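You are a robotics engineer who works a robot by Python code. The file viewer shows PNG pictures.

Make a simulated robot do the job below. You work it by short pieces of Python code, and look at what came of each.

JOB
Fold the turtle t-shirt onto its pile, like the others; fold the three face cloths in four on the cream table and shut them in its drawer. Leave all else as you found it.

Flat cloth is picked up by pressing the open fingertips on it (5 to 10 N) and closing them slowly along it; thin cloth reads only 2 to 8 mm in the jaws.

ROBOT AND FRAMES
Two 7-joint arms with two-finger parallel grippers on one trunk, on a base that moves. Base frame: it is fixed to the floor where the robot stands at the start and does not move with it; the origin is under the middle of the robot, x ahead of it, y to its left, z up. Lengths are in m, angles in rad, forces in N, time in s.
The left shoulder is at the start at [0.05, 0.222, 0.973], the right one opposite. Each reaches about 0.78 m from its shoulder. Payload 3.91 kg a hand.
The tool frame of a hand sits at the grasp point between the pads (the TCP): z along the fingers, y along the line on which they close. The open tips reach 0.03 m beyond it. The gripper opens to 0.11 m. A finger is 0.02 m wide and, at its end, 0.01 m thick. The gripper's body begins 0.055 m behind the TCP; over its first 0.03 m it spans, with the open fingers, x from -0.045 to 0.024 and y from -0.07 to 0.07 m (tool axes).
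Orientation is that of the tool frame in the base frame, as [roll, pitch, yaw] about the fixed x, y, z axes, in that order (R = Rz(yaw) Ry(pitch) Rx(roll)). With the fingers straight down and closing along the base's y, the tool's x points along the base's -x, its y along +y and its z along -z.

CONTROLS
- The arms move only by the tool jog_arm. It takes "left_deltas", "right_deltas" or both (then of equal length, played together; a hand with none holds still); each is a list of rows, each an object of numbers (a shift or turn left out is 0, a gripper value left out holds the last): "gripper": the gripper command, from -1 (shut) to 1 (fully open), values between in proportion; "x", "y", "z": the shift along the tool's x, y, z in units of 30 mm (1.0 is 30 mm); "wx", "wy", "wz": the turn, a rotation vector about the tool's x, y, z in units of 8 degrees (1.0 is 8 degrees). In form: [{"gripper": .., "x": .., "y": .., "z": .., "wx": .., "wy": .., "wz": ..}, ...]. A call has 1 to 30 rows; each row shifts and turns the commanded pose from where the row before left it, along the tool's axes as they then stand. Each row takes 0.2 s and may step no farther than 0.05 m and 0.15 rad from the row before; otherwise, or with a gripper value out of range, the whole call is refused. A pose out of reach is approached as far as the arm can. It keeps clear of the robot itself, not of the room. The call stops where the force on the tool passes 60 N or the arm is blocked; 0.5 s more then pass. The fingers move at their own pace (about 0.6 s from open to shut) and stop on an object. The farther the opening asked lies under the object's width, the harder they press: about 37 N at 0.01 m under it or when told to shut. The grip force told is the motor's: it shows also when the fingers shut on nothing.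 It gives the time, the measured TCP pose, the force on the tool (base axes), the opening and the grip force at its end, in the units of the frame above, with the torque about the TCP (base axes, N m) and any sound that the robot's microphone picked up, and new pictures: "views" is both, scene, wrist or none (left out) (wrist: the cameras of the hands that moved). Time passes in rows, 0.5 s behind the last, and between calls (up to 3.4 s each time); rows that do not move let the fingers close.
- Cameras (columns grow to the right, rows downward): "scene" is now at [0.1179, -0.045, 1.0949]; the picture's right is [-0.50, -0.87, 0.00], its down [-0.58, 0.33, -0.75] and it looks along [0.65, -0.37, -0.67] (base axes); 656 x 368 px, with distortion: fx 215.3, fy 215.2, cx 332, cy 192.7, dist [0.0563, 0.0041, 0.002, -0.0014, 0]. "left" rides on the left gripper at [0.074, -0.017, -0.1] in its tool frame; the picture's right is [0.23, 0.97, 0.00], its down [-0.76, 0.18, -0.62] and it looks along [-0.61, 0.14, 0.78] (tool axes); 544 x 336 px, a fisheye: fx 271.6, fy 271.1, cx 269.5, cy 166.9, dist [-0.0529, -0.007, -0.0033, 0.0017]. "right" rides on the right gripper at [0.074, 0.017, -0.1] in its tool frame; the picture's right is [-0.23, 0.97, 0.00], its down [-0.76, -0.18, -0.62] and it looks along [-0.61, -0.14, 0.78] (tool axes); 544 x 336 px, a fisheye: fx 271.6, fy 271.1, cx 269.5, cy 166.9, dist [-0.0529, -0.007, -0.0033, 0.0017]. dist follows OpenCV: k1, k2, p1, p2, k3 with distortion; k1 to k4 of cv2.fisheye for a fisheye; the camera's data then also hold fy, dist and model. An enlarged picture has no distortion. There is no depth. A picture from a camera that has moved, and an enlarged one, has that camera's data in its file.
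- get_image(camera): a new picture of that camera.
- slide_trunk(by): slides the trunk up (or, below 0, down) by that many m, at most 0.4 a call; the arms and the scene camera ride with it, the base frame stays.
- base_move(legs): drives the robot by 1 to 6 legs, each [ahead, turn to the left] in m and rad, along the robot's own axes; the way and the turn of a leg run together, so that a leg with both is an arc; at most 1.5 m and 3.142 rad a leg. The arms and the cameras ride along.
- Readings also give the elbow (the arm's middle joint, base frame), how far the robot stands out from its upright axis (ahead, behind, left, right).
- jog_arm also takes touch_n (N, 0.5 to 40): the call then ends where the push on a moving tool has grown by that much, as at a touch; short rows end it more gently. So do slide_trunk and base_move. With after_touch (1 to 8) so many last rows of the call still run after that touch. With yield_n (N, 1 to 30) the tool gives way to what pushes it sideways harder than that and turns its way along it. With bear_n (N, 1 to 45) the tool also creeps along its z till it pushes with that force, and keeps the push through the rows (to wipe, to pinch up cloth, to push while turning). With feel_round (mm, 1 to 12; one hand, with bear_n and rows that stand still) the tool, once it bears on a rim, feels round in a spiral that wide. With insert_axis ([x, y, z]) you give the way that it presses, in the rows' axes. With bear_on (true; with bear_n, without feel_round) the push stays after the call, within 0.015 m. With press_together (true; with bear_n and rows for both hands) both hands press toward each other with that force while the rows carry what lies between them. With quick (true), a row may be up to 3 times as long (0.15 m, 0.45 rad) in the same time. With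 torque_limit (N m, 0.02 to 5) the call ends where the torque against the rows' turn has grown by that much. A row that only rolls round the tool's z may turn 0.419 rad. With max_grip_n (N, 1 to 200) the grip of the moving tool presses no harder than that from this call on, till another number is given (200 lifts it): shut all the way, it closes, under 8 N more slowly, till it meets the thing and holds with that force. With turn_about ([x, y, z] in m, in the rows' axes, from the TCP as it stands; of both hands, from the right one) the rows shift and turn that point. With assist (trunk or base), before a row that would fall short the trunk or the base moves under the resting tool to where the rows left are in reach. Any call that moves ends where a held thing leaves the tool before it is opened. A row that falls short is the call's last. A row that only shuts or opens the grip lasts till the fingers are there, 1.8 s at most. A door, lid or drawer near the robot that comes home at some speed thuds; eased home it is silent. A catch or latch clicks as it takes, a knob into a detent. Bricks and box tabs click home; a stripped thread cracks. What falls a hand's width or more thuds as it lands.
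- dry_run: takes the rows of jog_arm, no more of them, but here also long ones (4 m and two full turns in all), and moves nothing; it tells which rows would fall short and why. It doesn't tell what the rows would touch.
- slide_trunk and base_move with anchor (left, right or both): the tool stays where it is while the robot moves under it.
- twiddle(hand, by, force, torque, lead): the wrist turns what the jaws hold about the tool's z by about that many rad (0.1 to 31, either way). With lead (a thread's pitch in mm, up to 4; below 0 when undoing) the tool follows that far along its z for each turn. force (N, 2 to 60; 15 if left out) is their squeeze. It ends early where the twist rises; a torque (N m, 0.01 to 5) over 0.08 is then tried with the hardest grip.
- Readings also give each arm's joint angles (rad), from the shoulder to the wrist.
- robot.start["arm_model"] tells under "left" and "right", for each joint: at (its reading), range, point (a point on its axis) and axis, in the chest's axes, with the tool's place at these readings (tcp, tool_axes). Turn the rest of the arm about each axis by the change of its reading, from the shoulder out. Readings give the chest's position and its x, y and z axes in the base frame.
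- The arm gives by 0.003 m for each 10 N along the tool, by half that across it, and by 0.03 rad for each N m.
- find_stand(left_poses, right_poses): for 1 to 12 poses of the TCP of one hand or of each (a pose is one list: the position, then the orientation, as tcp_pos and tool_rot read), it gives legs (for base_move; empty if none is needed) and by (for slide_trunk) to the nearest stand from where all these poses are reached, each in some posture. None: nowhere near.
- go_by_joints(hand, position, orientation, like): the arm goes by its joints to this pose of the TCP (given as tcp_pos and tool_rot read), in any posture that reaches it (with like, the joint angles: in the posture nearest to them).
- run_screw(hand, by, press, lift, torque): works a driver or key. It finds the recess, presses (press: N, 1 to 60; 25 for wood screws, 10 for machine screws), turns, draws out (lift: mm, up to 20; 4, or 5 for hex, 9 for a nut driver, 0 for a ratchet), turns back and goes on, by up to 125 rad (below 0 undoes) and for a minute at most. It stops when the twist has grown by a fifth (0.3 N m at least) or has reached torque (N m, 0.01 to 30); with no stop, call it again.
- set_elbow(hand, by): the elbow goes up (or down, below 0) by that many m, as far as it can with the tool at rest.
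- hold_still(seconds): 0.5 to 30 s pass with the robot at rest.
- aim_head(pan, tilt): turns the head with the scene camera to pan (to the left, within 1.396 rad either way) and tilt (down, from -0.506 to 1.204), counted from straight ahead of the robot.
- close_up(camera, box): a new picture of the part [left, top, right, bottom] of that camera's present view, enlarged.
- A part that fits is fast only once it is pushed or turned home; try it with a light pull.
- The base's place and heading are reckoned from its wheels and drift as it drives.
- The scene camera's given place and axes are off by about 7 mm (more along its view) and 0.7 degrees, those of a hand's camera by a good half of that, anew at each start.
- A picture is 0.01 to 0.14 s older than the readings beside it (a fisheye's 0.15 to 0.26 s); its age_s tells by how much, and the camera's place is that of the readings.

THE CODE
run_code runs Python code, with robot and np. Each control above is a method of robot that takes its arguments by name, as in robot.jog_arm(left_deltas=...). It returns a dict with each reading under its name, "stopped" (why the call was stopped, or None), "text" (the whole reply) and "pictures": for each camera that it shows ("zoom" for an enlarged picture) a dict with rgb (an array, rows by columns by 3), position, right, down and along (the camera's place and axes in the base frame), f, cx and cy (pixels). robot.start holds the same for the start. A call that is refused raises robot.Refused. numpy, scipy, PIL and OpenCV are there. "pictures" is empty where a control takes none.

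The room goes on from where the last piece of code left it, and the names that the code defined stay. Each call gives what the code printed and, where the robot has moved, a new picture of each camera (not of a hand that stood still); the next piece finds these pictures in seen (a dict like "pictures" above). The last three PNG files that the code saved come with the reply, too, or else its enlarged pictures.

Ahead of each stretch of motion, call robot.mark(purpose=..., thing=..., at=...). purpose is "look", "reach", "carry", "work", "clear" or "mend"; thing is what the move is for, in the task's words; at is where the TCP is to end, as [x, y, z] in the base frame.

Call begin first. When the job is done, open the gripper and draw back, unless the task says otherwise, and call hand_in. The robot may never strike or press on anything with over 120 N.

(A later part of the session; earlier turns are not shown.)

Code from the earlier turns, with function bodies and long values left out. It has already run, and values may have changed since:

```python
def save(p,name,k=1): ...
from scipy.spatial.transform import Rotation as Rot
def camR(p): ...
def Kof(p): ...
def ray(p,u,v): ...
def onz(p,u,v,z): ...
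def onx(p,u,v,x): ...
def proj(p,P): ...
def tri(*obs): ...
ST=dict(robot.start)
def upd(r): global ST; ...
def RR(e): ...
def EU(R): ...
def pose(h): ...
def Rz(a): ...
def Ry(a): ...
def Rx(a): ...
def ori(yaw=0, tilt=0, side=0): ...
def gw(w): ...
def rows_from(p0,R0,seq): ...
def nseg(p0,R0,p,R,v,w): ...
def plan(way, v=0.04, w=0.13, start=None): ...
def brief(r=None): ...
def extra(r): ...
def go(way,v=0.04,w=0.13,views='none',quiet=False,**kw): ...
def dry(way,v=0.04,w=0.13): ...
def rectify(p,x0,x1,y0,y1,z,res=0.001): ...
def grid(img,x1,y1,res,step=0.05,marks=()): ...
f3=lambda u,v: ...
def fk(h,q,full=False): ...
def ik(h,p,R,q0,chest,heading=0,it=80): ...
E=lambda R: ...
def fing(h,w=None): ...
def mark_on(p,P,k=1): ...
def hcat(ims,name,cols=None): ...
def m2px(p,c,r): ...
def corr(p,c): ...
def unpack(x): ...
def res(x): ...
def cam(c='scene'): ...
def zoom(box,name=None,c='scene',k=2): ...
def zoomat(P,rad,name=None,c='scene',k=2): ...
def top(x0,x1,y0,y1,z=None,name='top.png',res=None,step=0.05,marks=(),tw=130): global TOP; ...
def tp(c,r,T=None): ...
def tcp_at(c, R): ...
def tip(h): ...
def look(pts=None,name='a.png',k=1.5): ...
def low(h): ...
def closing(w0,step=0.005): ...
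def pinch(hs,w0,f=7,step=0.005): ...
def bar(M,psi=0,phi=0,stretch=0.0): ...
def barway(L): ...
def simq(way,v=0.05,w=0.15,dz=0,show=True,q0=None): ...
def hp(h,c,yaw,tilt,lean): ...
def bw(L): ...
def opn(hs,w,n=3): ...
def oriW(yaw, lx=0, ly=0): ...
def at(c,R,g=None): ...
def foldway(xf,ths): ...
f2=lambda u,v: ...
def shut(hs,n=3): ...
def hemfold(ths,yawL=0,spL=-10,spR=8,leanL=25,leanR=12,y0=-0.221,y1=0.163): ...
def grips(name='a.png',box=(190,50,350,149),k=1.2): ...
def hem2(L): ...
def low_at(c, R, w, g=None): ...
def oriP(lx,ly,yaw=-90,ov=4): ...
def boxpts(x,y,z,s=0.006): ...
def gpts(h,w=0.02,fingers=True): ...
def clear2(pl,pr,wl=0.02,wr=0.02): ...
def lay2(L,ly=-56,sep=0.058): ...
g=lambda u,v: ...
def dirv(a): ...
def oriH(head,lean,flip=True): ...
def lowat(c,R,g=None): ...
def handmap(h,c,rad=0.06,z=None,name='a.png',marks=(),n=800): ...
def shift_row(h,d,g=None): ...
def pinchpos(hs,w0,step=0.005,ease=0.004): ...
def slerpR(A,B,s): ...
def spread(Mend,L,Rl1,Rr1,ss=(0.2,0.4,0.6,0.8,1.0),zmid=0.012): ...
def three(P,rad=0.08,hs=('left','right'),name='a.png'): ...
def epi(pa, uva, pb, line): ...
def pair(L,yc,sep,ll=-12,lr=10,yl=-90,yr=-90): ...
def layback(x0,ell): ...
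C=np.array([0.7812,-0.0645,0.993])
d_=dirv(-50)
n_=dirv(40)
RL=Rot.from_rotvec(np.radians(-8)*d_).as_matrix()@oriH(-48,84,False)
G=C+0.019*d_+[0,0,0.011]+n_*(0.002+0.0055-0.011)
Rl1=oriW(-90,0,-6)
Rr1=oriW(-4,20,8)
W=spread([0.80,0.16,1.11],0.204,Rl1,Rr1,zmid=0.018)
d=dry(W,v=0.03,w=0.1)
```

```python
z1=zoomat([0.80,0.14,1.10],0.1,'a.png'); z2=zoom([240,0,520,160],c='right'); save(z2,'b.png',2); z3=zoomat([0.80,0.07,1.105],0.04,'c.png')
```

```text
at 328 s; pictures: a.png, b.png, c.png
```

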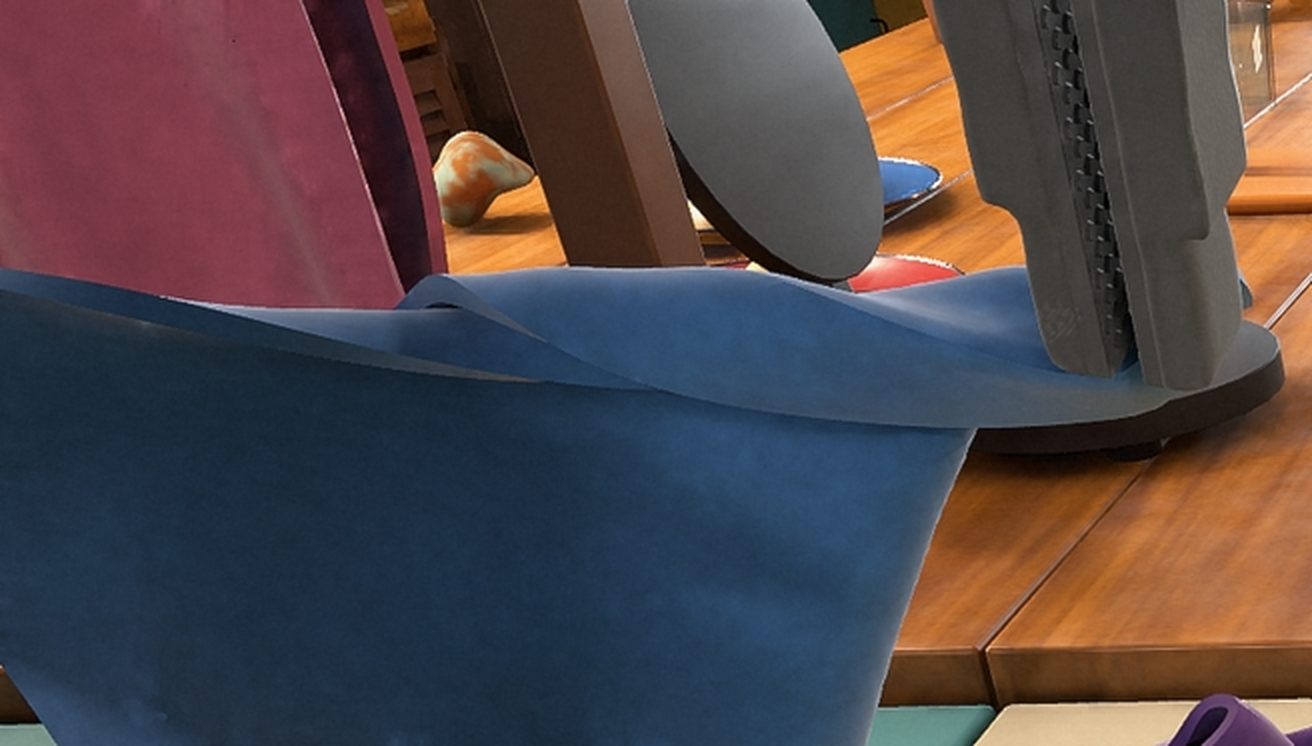

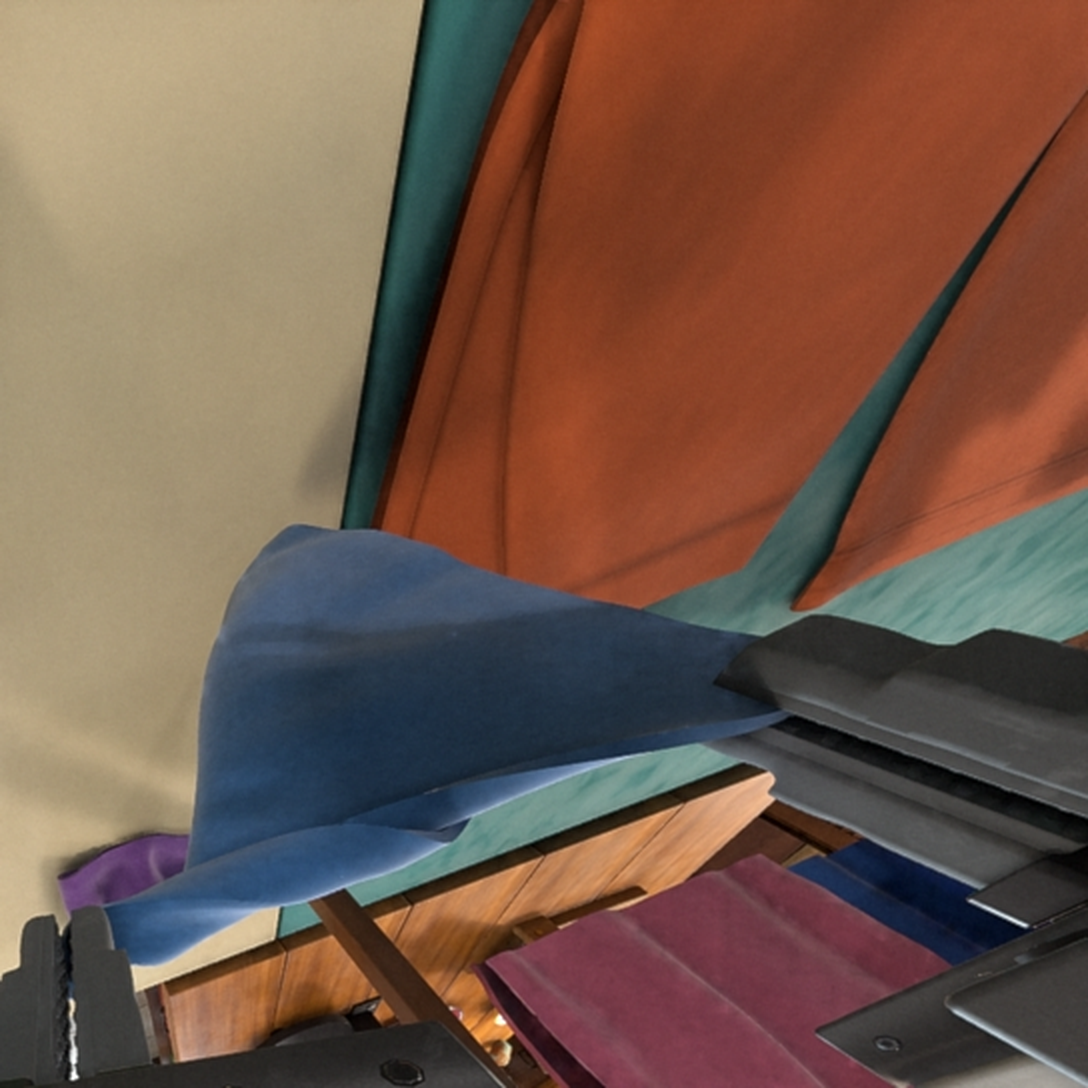

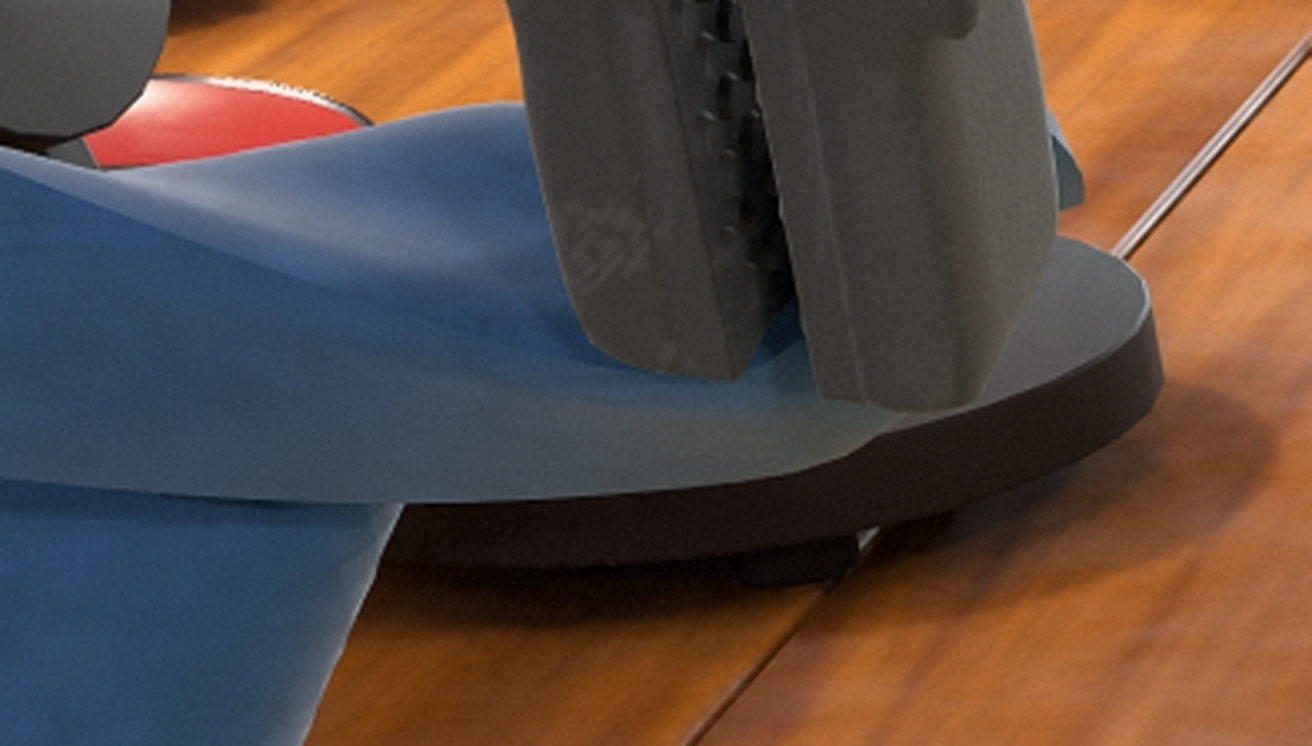

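```python
Rl0=pose('left')[1]; Rr0=pose('right')[1]
RLh=Rz(45)@oriW(-90,16,12)
RRp=oriH(68,76,True)
W={'left':[at([0.815,0.16,1.17],slerpR(Rl0,RLh,.5)),at([0.82,0.06,1.195],RLh),at([0.82,0.06,1.195],RLh),at([0.82,0.06,1.195],RLh)],
   'right':[at([0.80,-0.025,1.10],slerpR(Rr0,RRp,.35)),at([0.80,-0.06,1.05],slerpR(Rr0,RRp,.75)),at([0.795,-0.065,1.043],slerpR(Rr0,RRp,.8),gw(0.03)),at([0.765,-0.10,1.01],RRp)]}
for a,b in zip(W['left'],W['right']): print(np.round(np.linalg.norm(a[0]+a[1][:,2]*.03-b[0]-b[1][:,2]*.03),3),clear2(a,b))
d=dry(W,v=[0.03,0.03,0.004,0.02],w=0.11); simq(W)
```

```text
0.198 (0.0935, 1.243, 1.129)
0.189 (0.0752, 1.247, 1.032)
0.198 (0.094, 1.247, 1.023)
0.251 (0.1884, 1.247, 0.987)
25 every row is in reach
left 0 [ 2.4   0.72 -2.1   1.12  2.15 -1.85 -1.16] 0.0
left 3 [ 2.44  0.55 -2.11  1.08  2.16 -1.85 -0.89] 0.0
left 6 [ 2.45  0.35 -2.13  0.97  2.17 -1.9  -0.66] 0.0
left 9 [ 2.43  0.13 -2.16  0.81  2.17 -1.97 -0.47] 0.0
left 12 [ 2.46 -0.12 -2.55  0.59  2.49 -1.98 -0.48] 0.0001
left 15 [ 2.46 -0.12 -2.55  0.59  2.49 -1.98 -0.48] 0.0001
right 0 [ 2.08 -0.11 -1.45  1.02 -1.37  1.58 -1.79] 0.0
right 3 [ 1.97  0.14 -1.38  1.22 -1.28  1.49 -1.52] 0.0
right 6 [ 1.85  0.37 -1.32  1.41 -1.2   1.34 -1.26] 0.0
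right 9 [ 1.67  0.57 -1.28  1.62 -1.17  1.07 -0.98] 0.0
right 12 [ 1.51  0.76 -1.28  1.82 -1.18  0.77 -0.72] 0.0
right 15 [ 1.35  1.02 -1.36  2.12 -1.32  0.34 -0.35] 0.0002
at 328 s; pictures: scene
```

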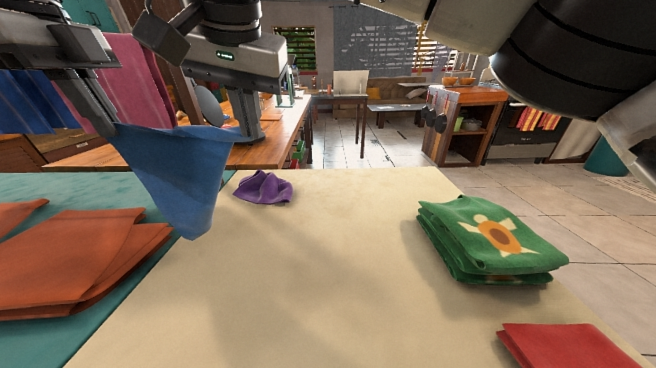

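```python
RLh=Rz(32)@oriW(-90,22,6)
W={'left':[at([0.81,0.16,1.17],slerpR(Rl0,RLh,.5)),at([0.815,0.06,1.195],RLh),at([0.815,0.06,1.195],RLh),at([0.815,0.06,1.195],RLh)],
   'right':[at([0.80,-0.025,1.10],slerpR(Rr0,RRp,.35)),at([0.80,-0.055,1.05],slerpR(Rr0,RRp,.75)),at([0.797,-0.06,1.043],slerpR(Rr0,RRp,.8),gw(0.03)),at([0.765,-0.10,1.01],RRp)]}
d=dry(W,v=[0.03,0.03,0.004,0.02],w=0.11)
if 'every row' in d['text']:
    robot.mark(purpose='mend',thing='untwist the blue face cloth',at=[float(t) for t in W['right'][-1][0]])
    go(W,v=[0.03,0.03,0.004,0.02],w=0.11); upd(robot.hold_still(seconds=2.5)); brief()
    zs=zoomat([0.815,0.04,1.03],0.25,'a.png'); look(name='b.png')
```

```text
25 every row is in reach
  > left joints allow a turn about the tool's z of: [2.618, -3.491]
  > right joints allow a turn about the tool's z of: [5.76, -2.618]
  > stops so far: 1
t=333.8 stop=None base=[0.3168, -0.0736, -0.01] trunk=[0.3165, -0.0723, 1.0744]
 left p=[0.8067, 0.052, 1.2213] rot=[2.756, -0.108, 2.126] F=[0.0, 2.5, 1.3] w=0.0027 gf=36.6 elbow=[0.547, 0.179, 1.312]
 right p=[0.7525, -0.1281, 1.0181] rot=[3.14, -1.321, 1.18] F=[-1.9, 1.4, 2.4] w=0.0297 gf=0.0 elbow=[0.528, -0.542, 1.046]
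t=336.4 stop=None base=[0.3168, -0.0736, -0.01] trunk=[0.3164, -0.0724, 1.0744]
 left p=[0.8066, 0.0518, 1.2214] rot=[2.756, -0.108, 2.126] F=[0.2, 2.4, 1.4] w=0.0027 gf=36.7 elbow=[0.547, 0.179, 1.312]
 right p=[0.7526, -0.1281, 1.018] rot=[3.133, -1.32, 1.189] F=[-1.9, 1.3, 2.4] w=0.0297 gf=0.1 elbow=[0.529, -0.542, 1.046]
at 338 s; pictures: scene, right, left, a.png, b.png
```

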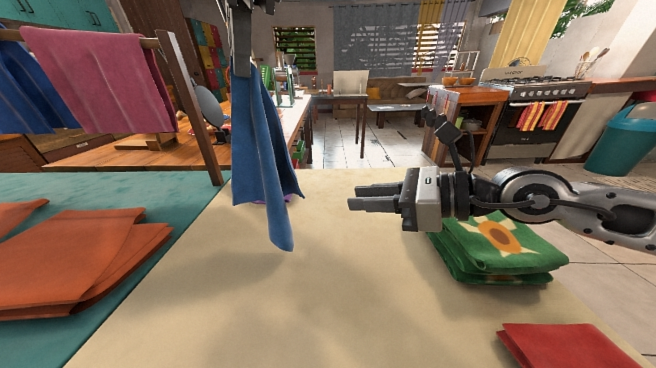

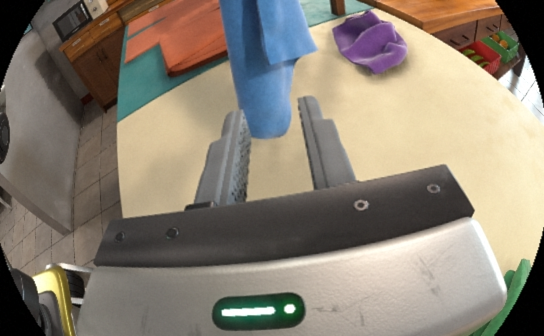

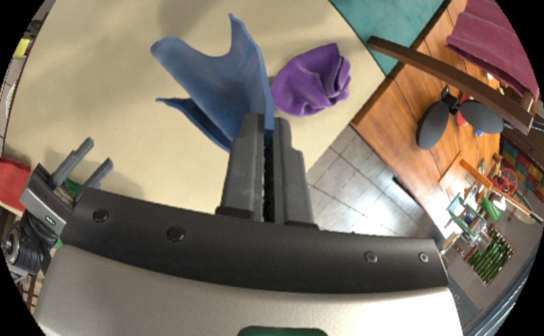

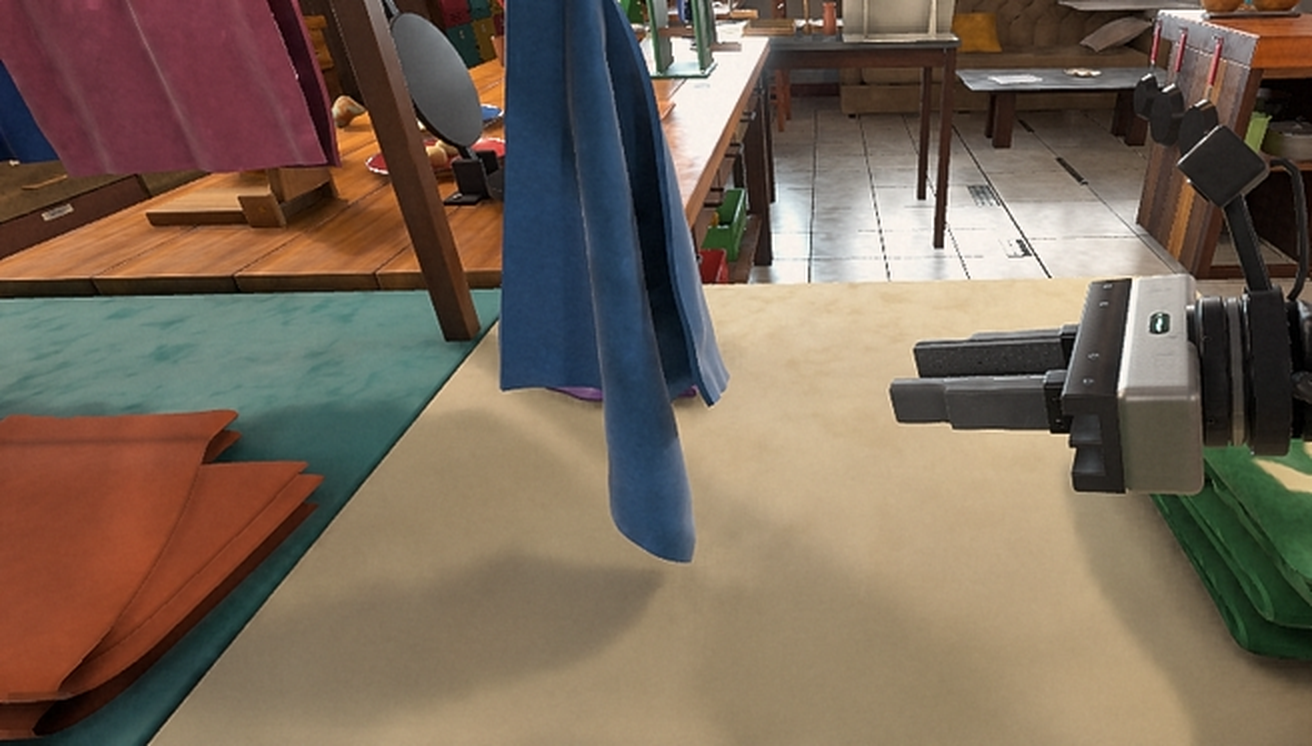

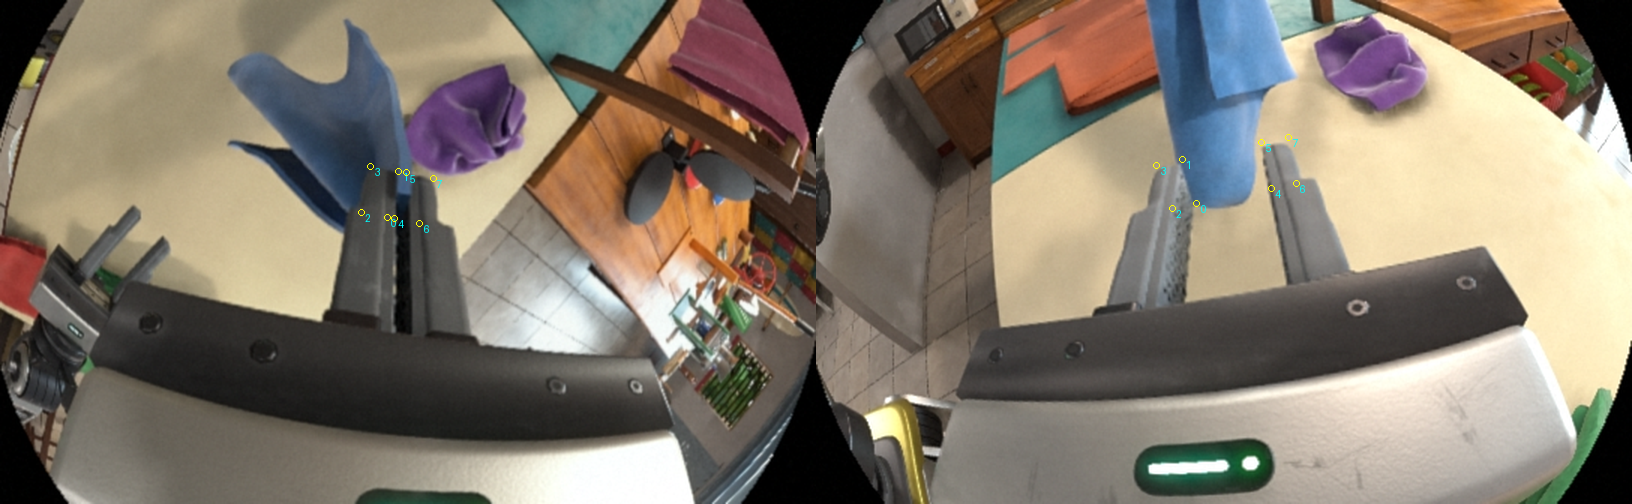

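```python
pl,pr=cam('left'),cam('right')
C,e=tri((zs,355,202),(pl,230/1.5,143/1.5),(pr,(1215-816)/1.5,98/1.5)); print(C,e,np.linalg.norm(C-tip('left')))
Z={'scene':zoomat(C+[0.01,0,0.01],0.05),'left':zoomat(C+[0.02,0,0],0.045,c='left'),'right':zoomat(C+[0.02,0,0.01],0.045,c='right')}
hcat([mark_on(z,[C]) for z in Z.values()],'a.png')
z1=zoomat(tip('left')+[0,0,-0.03],0.06,'b.png')
```

```text
[ 0.7945 -0.005   0.9826] [0.0104, 0.0089, 0.0029] 0.2219198080737499
at 340 s; pictures: a.png, b.png
```

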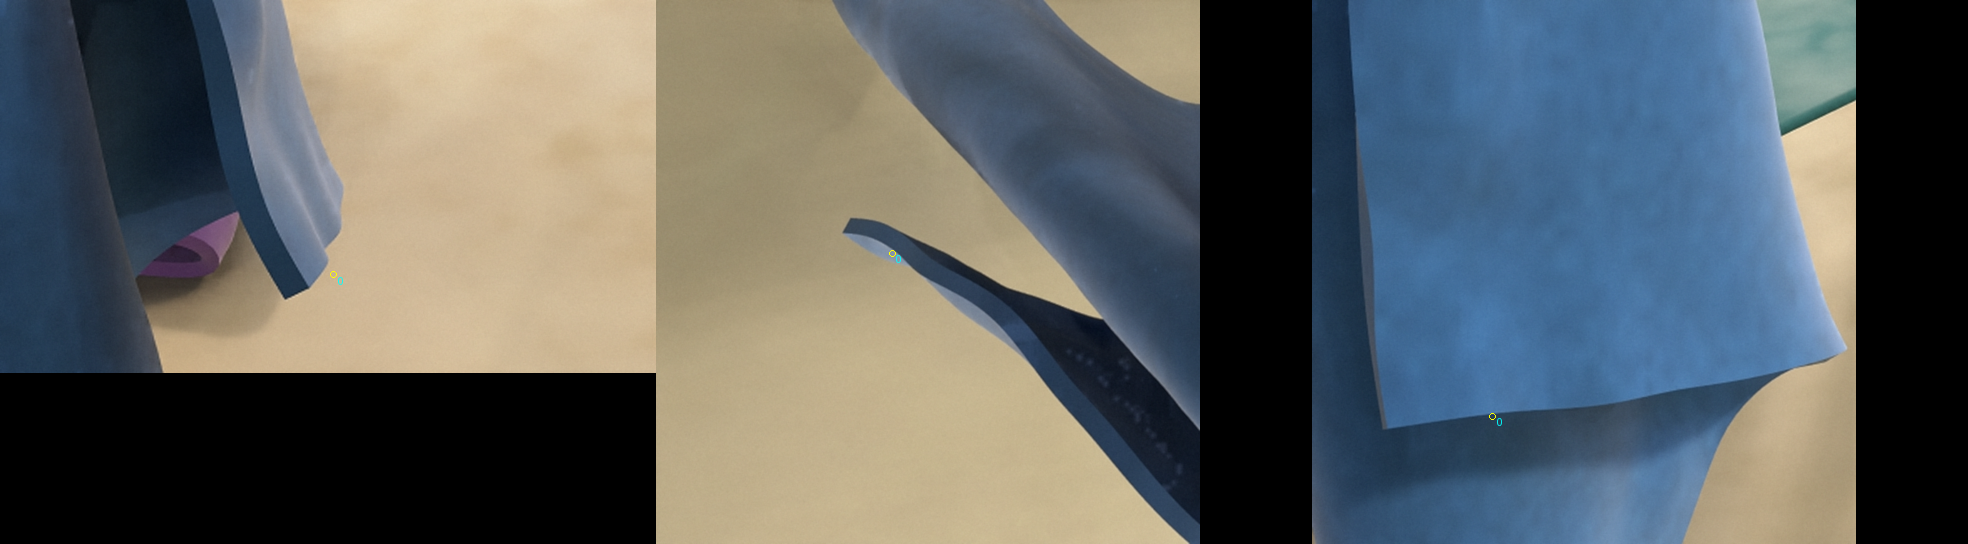

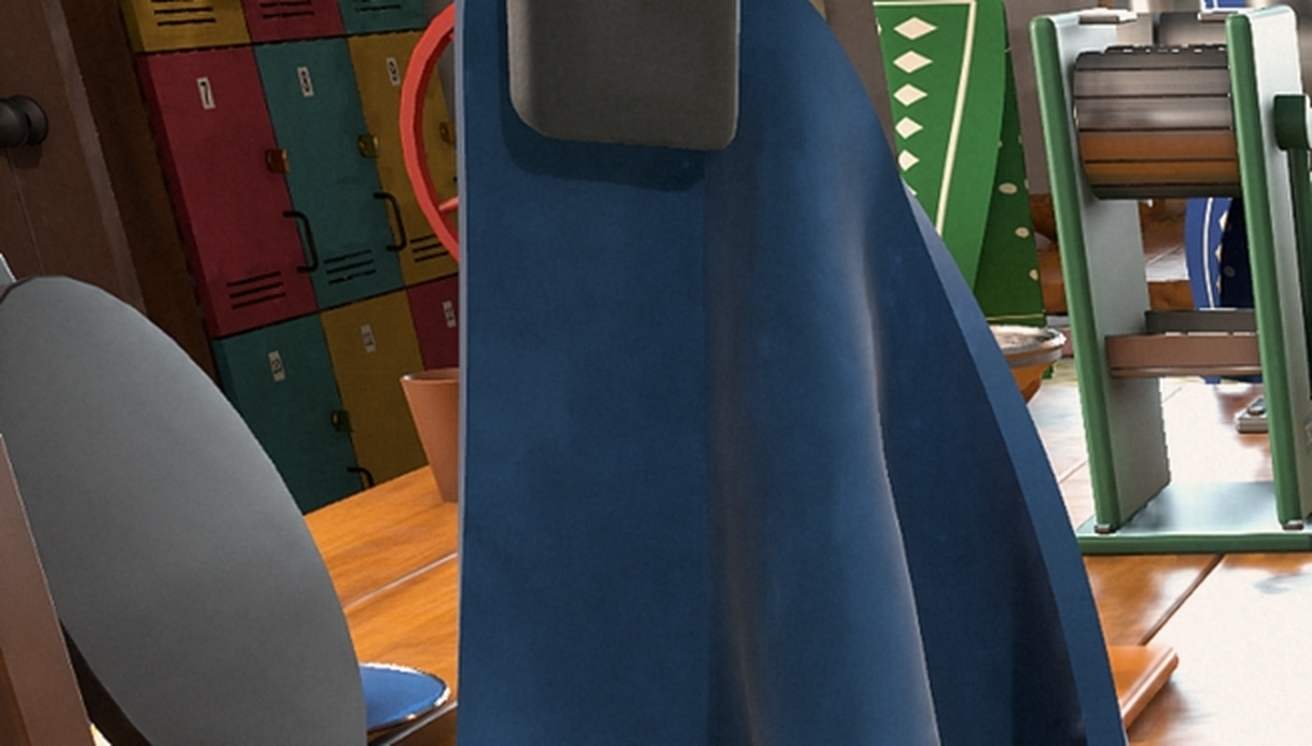

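```python
print(tri((Z['scene'],297,293),(Z['left'],847-656,226),(Z['right'],1385-1312,428)))
print(tri((Z['left'],847-656,226),(Z['right'],1385-1312,428)))
print(epi(Z['right'],(1846-1312,349),Z['scene'],[(310,288),(328,260),(341,228),(344,190)]))
print(epi(Z['right'],(1600-1312,406),Z['scene'],[(310,288),(328,260),(341,228),(344,190)]))
for uv in[(1368,280),(1357,140),(1350,10)]:
    print(epi(Z['right'],(uv[0]-1312,uv[1]),Z['left'],[(191,226),(220,228),(270,270),(350,315),(400,380),(540,535)]))
print(tip('left'))
```

```text
(array([ 0.7803, -0.0028,  0.9883]), [0.0008, 0.002, 0.0022])
(array([ 0.7803, -0.0033,  0.9879]), [0.002, 0.002])
(array([0.8634, 0.005 , 0.9572]), np.float64(12.1))
(array([ 0.8136, -0.0012,  0.9732]), np.float64(0.8))
(array([0.7845, 0.004 , 1.0055]), np.float64(0.3))
(array([0.7897, 0.007 , 1.0222]), np.float64(0.9))
(array([0.7945, 0.0094, 1.0362]), np.float64(1.1))
[0.8146 0.0603 1.1938]
at 340 s; pictures: none, as the robot has not moved
```

```python
RL2=Ry(-6)@Rz(38)@RLh; T=np.array([0.785,0.06,1.195])
Cp=T+Rz(38)@np.array([-0.034,-0.063,-0.206]); RR2=oriH(43,76,True)
W={'left':[at(T,RL2)],'right':[at(Cp-RR2[:,2]*0.055+[0,0,0.011],RR2)]}
d=dry(W,v=0.02,w=0.08); simq(W); print(Cp,clear2(W['left'][-1],W['right'][-1]))
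if 'every row' in d['text']:
    robot.mark(purpose='reach',thing='second corner of the blue face cloth',at=[float(t) for t in W['right'][-1][0]])
    go(W,v=0.02,w=0.08); upd(robot.hold_still(seconds=3)); brief()
    Z=three(Cp+[0.01,0.01,0.005],0.05)
```

```text
9 every row is in reach
left 0 [ 2.54  0.14 -2.14  1.05  2.14 -1.81 -0.25] 0.0
left 3 [ 2.57  0.08 -2.2   1.02  2.21 -1.89  0.13] 0.0
left 4 [ 2.57  0.06 -2.22  1.01  2.24 -1.92  0.25] 0.0
right 0 [ 1.48  1.01 -1.5   2.2  -1.91  0.28  0.31] 0.0
right 3 [ 1.2   0.78 -1.22  2.34 -2.65  0.81  0.95] 0.0001
right 4 [ 1.18  0.68 -1.21  2.36 -2.77  0.99  1.03] 0.0001
[ 0.797  -0.0106  0.989 ] (0.1355, 1.244, 0.99)
  > left joints allow a turn about the tool's z of: [3.316, -2.793]
  > right joints allow a turn about the tool's z of: [2.967, -4.363]
  > stops so far: 1
t=342.6 stop=None base=[0.3168, -0.0736, -0.01] trunk=[0.3164, -0.0724, 1.0743]
 left p=[0.781, 0.0488, 1.2229] rot=[2.716, -0.003, 2.796] F=[0.3, 2.5, 0.4] w=0.0027 gf=37.2 elbow=[0.54, 0.152, 1.319]
 right p=[0.7377, -0.0671, 1.0199] rot=[-3.115, -1.33, 0.726] F=[-3.2, 0.1, 3.1] w=0.0297 gf=0.0 elbow=[0.589, -0.472, 0.993]
t=345.8 stop=None base=[0.3168, -0.0736, -0.01] trunk=[0.3164, -0.0725, 1.0743]
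 left p=[0.7811, 0.0488, 1.2228] rot=[2.716, -0.003, 2.794] F=[0.1, 2.6, 0.4] w=0.0027 gf=37.3 elbow=[0.54, 0.152, 1.319]
 right p=[0.7378, -0.0672, 1.0199] rot=[-3.117, -1.33, 0.728] F=[-3.2, 0.0, 3.0] w=0.0297 gf=0.1 elbow=[0.589, -0.473, 0.993]
at 346 s; pictures: scene, right, left, a.png
```

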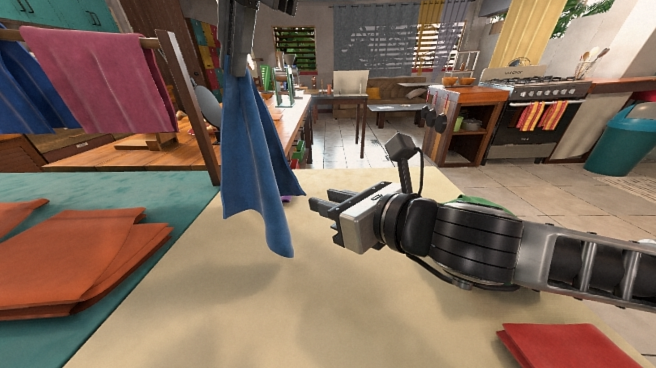

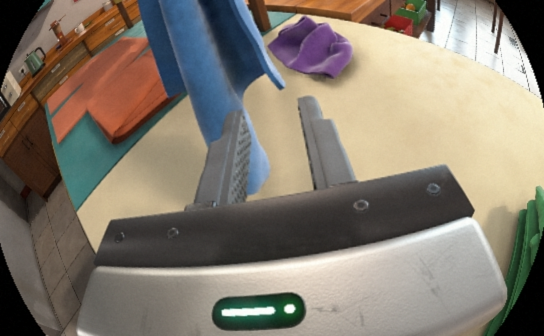

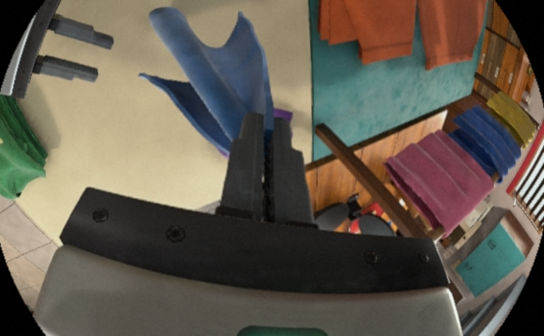

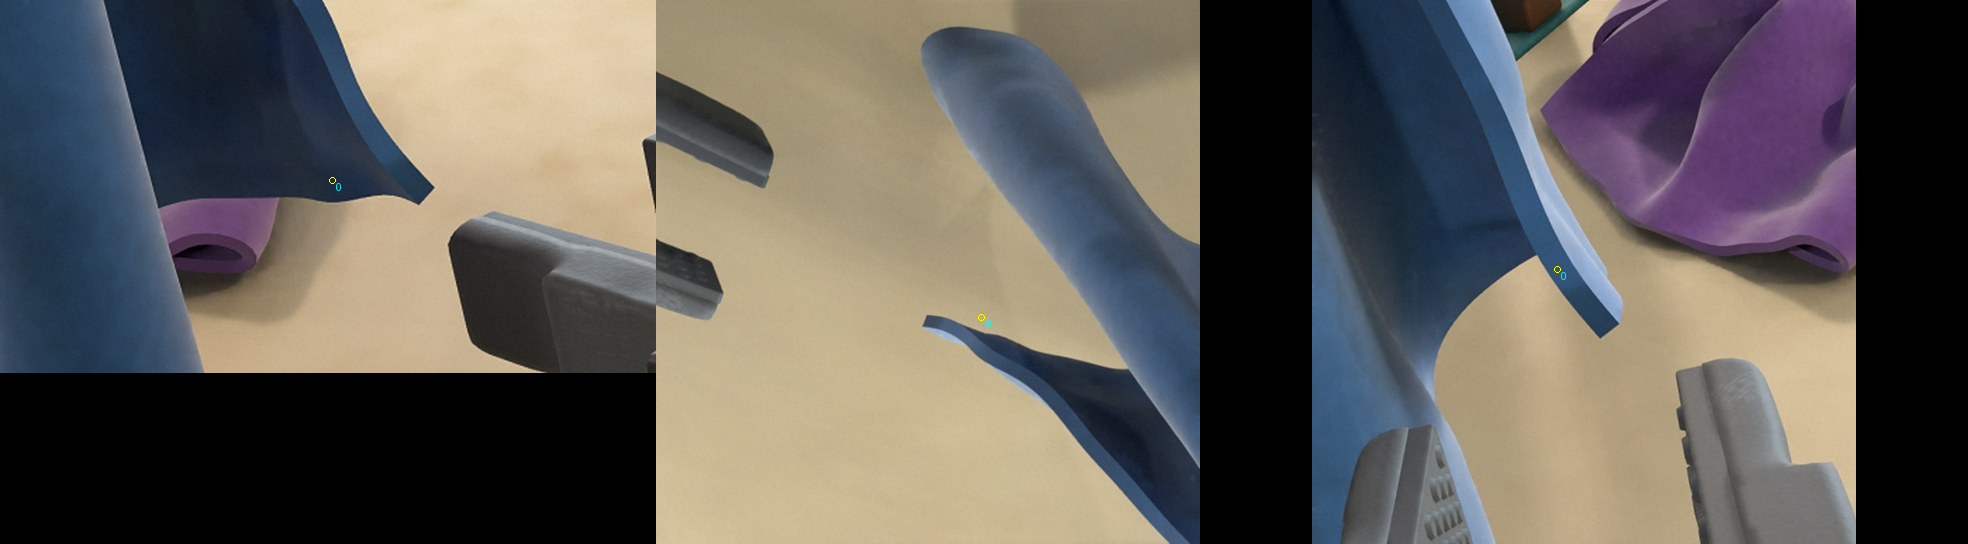

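```python
C,e=tri((Z['scene'],426,196),(Z['left'],925-656,321),(Z['right'],1610-1312,330)); print(C,e)
for uv in[(385,195),(335,202),(270,198),(200,199)]:
    print('lower',epi(Z['scene'],uv,Z['left'],[(270,317),(300,322),(340,336),(380,352),(470,370)]))
for uv in[(385,152),(352,100),(325,35)]:
    print('upper',epi(Z['scene'],uv,Z['right'],[(298,330),(250,265),(215,195),(180,110),(120,0)]))
print(tip('right'))
```

```text
[ 0.8027 -0.0174  0.9919] [0.0011, 0.0017, 0.0026]
lower (array([ 0.8074, -0.01  ,  0.9905]), np.float64(0.3))
lower (array([0.8207, 0.0019, 0.9808]), np.float64(0.1))
lower (array([0.836 , 0.0177, 0.9724]), np.float64(0.4))
lower (array([0.849 , 0.035 , 0.9644]), np.float64(0.2))
upper (array([ 0.7974, -0.0124,  1.0055]), np.float64(0.6))
upper (array([ 0.7987, -0.0074,  1.0154]), np.float64(0.2))
upper (array([ 0.7996, -0.0038,  1.0278]), np.float64(0.3))
[ 0.7591 -0.0473  1.0127]
at 346 s; pictures: none, as the robot has not moved
```

```python
def unit(v): v=np.array(v,float); return v/np.linalg.norm(v)
def frameZX(z,x):
    z=unit(z); x=unit(np.array(x)-z*(np.array(x)@z)); return np.column_stack([x,np.cross(z,x),z])
el=unit([0.64,0.69,-0.33]); RR3=frameZX(el,[-0.13,0.35,0.92])
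G=C+0.019*el+0.013*RR3[:,0]
W={'right':[at(G-el*0.04,RR3),at(G,RR3)]}
d=dry(W,v=[0.02,0.015],w=0.1); print(clear2(pose('left'),W['right'][-1]))
if 'every row' in d['text']:
    go(W,v=[0.02,0.015],w=0.1); Z=three(G,0.035)
```

```text
7 every row is in reach
(0.1004, 1.244, 0.963)
  > right joints allow a turn about the tool's z of: [3.491, -4.363]
  > stops so far: 1
t=347.5 stop=None base=[0.3168, -0.0735, -0.01] trunk=[0.3165, -0.0723, 1.0734]
 left p=[0.7812, 0.0489, 1.2228] rot=[2.717, -0.003, 2.794] F=[0.2, 3.4, 0.6] w=0.0027 gf=37.1 elbow=[0.54, 0.152, 1.318]
 right p=[0.7955, -0.0187, 1.0068] rot=[2.368, -1.086, 1.655] F=[-0.5, 1.2, 2.2] w=0.0297 gf=0.0 elbow=[0.625, -0.432, 1.033]
at 347 s; pictures: scene, right, a.png
```

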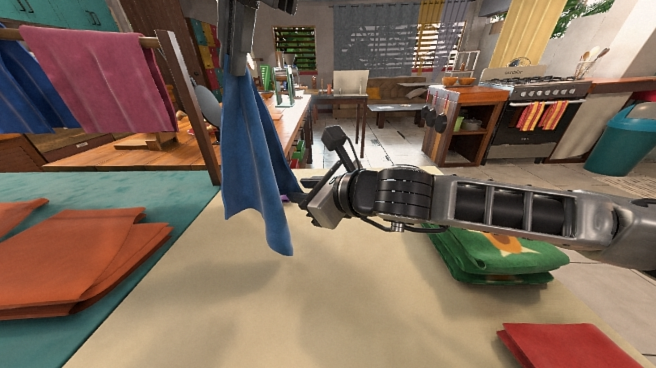

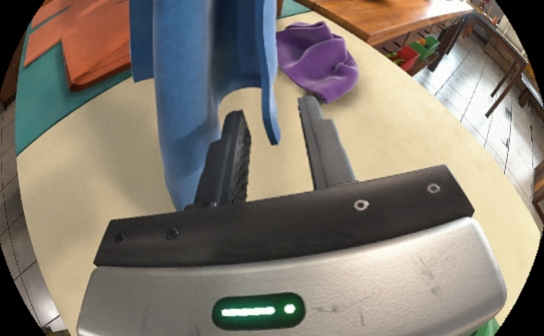

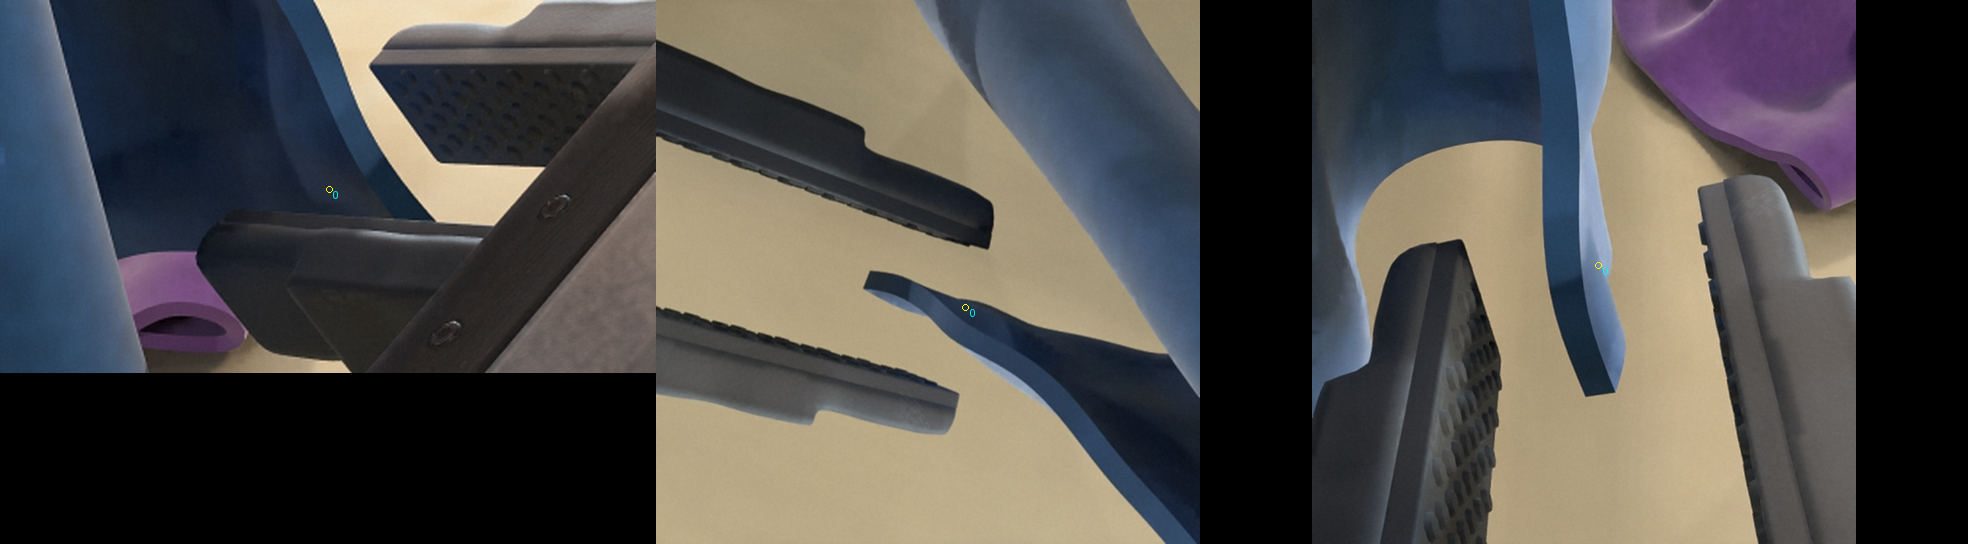

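```python
shut(['right'],3); brief(); print(np.linalg.norm(tip('left')-tip('right')))
Rl1=oriW(-90,0,-8); Rr1=oriW(-90,4,12)
W=spread([0.77,0.148,1.105],0.217,Rl1,Rr1,zmid=0.02)
d=dry(W,v=0.03,w=0.1)
for a,b in zip(W['left'],W['right']): print(np.round(a[0],3),np.round(b[0],3),clear2(a,b))
if 'every row' in d['text'] and 0.0018<ST['right_width']<0.004:
    robot.mark(purpose='work',thing='spread the blue face cloth',at=[float(t) for t in W['right'][-1][0]])
    go(W,v=0.03,w=0.1); upd(robot.hold_still(seconds=1.5)); brief()
    zs=zoomat([0.77,0.15,1.0],0.22,'a.png'); look(name='b.png')
```

```text
t=348.4 stop=None base=[0.3168, -0.0736, -0.01] trunk=[0.3164, -0.0724, 1.0734]
 left p=[0.7811, 0.0488, 1.2228] rot=[2.716, -0.003, 2.794] F=[0.3, 3.4, 0.7] w=0.0027 gf=37.1 elbow=[0.54, 0.152, 1.318]
 right p=[0.7952, -0.0189, 1.0069] rot=[2.367, -1.086, 1.655] F=[-0.4, 1.0, 2.0] w=0.0027 gf=37.3 elbow=[0.625, -0.432, 1.033]
0.20912318655818826
15 every row is in reach
[0.775 0.102 1.23 ] [ 0.791 -0.021  1.033] (0.0905, 1.258, 1.003)
[0.772 0.151 1.223] [ 0.786 -0.018  1.064] (0.084, 1.259, 1.05)
[0.77  0.194 1.203] [ 0.78  -0.008  1.092] (0.0909, 1.247, 1.096)
[0.77  0.231 1.172] [0.774 0.009 1.115] (0.1084, 1.221, 1.137)
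[0.77  0.261 1.135] [0.768 0.033 1.134] (0.1127, 1.186, 1.174)
  > left joints allow a turn about the tool's z of: [1.92, -4.189]
  > right joints allow a turn about the tool's z of: [3.491, -2.443]
  > stops so far: 1
t=351.9 stop=None base=[0.3168, -0.0735, -0.01] trunk=[0.3164, -0.0728, 1.0751]
 left p=[0.769, 0.2604, 1.1338] rot=[-3.142, 0.141, 1.576] F=[1.3, 1.5, -0.3] w=0.0027 gf=36.7 elbow=[0.509, 0.367, 1.223]
 right p=[0.768, 0.0322, 1.1345] rot=[3.068, -0.213, 1.569] F=[-1.4, 0.3, -0.6] w=0.0027 gf=36.7 elbow=[0.623, -0.241, 1.21]
t=353.5 stop=None base=[0.3168, -0.0736, -0.01] trunk=[0.3164, -0.0724, 1.0751]
 left p=[0.769, 0.2604, 1.1341] rot=[3.14, 0.14, 1.578] F=[0.5, 1.9, -0.3] w=0.0027 gf=37.6 elbow=[0.509, 0.367, 1.223]
 right p=[0.7683, 0.0328, 1.1346] rot=[3.075, -0.215, 1.574] F=[-3.0, 0.2, -1.4] w=0.0027 gf=37.4 elbow=[0.623, -0.239, 1.21]
at 354 s; pictures: scene, right, left, a.png, b.png
```

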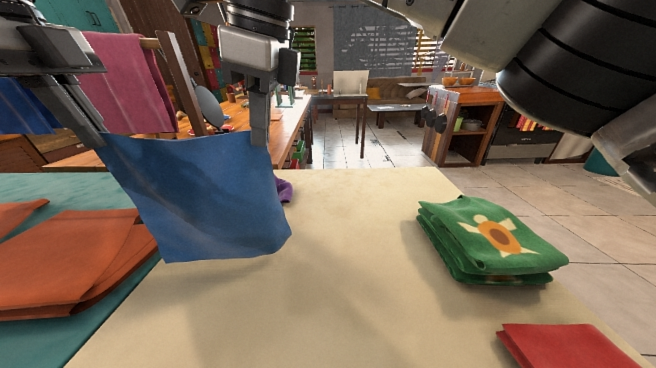

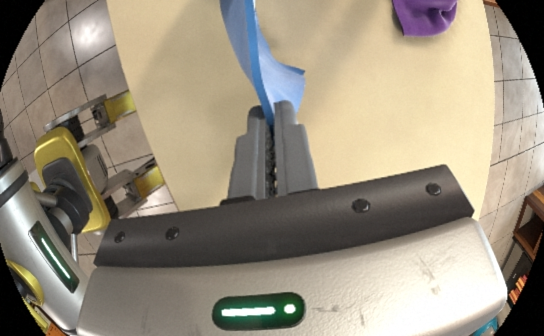

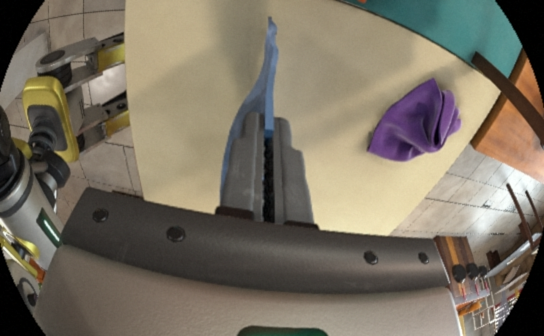

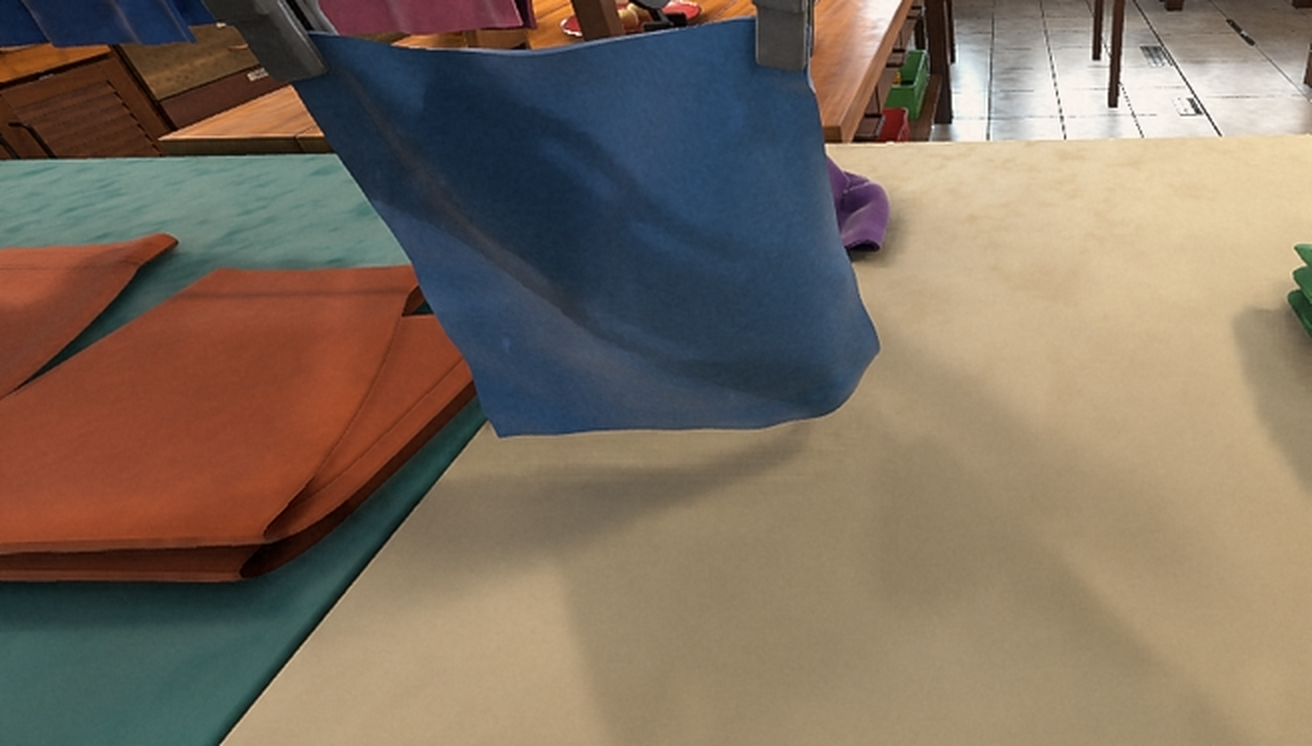

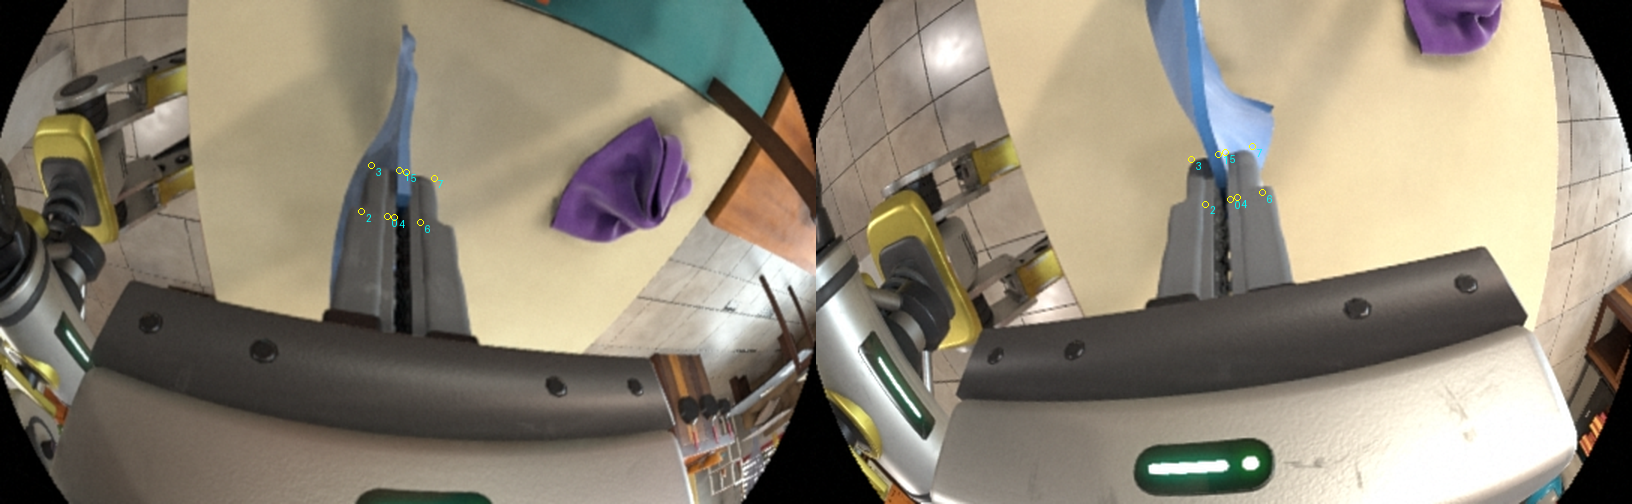

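```python
pl,pr=cam('left'),cam('right'); zs=zoomat([0.77,0.15,1.0],0.22)
print(tri((zs,499/2,437/2),(pl,405/1.5,26/1.5))); print(tri((zs,879/2,349/2),(pr,(1273-816)/1.5,107/1.5)))
print(tip('left'),tip('right'))
Lb=layback(0.715,0.228); Lb[-1]=(Lb[-1][0],Lb[-1][1],-32)
W=pair(Lb,0.146,0.224,ll=-6,lr=14)
d=dry(W,v=0.02)
fin=pair([(0.713,0.858,-36)],0.146,0.228,ll=-4,lr=16)
d=dry({h:W[h]+fin[h] for h in W},v=0.04)
```

```text
(array([0.7646, 0.2594, 0.8676]), [0.002, 0.002])
(array([0.821 , 0.0294, 0.8841]), [0.0011, 0.0011])
[0.7691 0.2562 1.1044] [0.7703 0.0392 1.1054]
23 every row is in reach
18 every row is in reach
at 354 s; pictures: scene, 693_zoom.png
```

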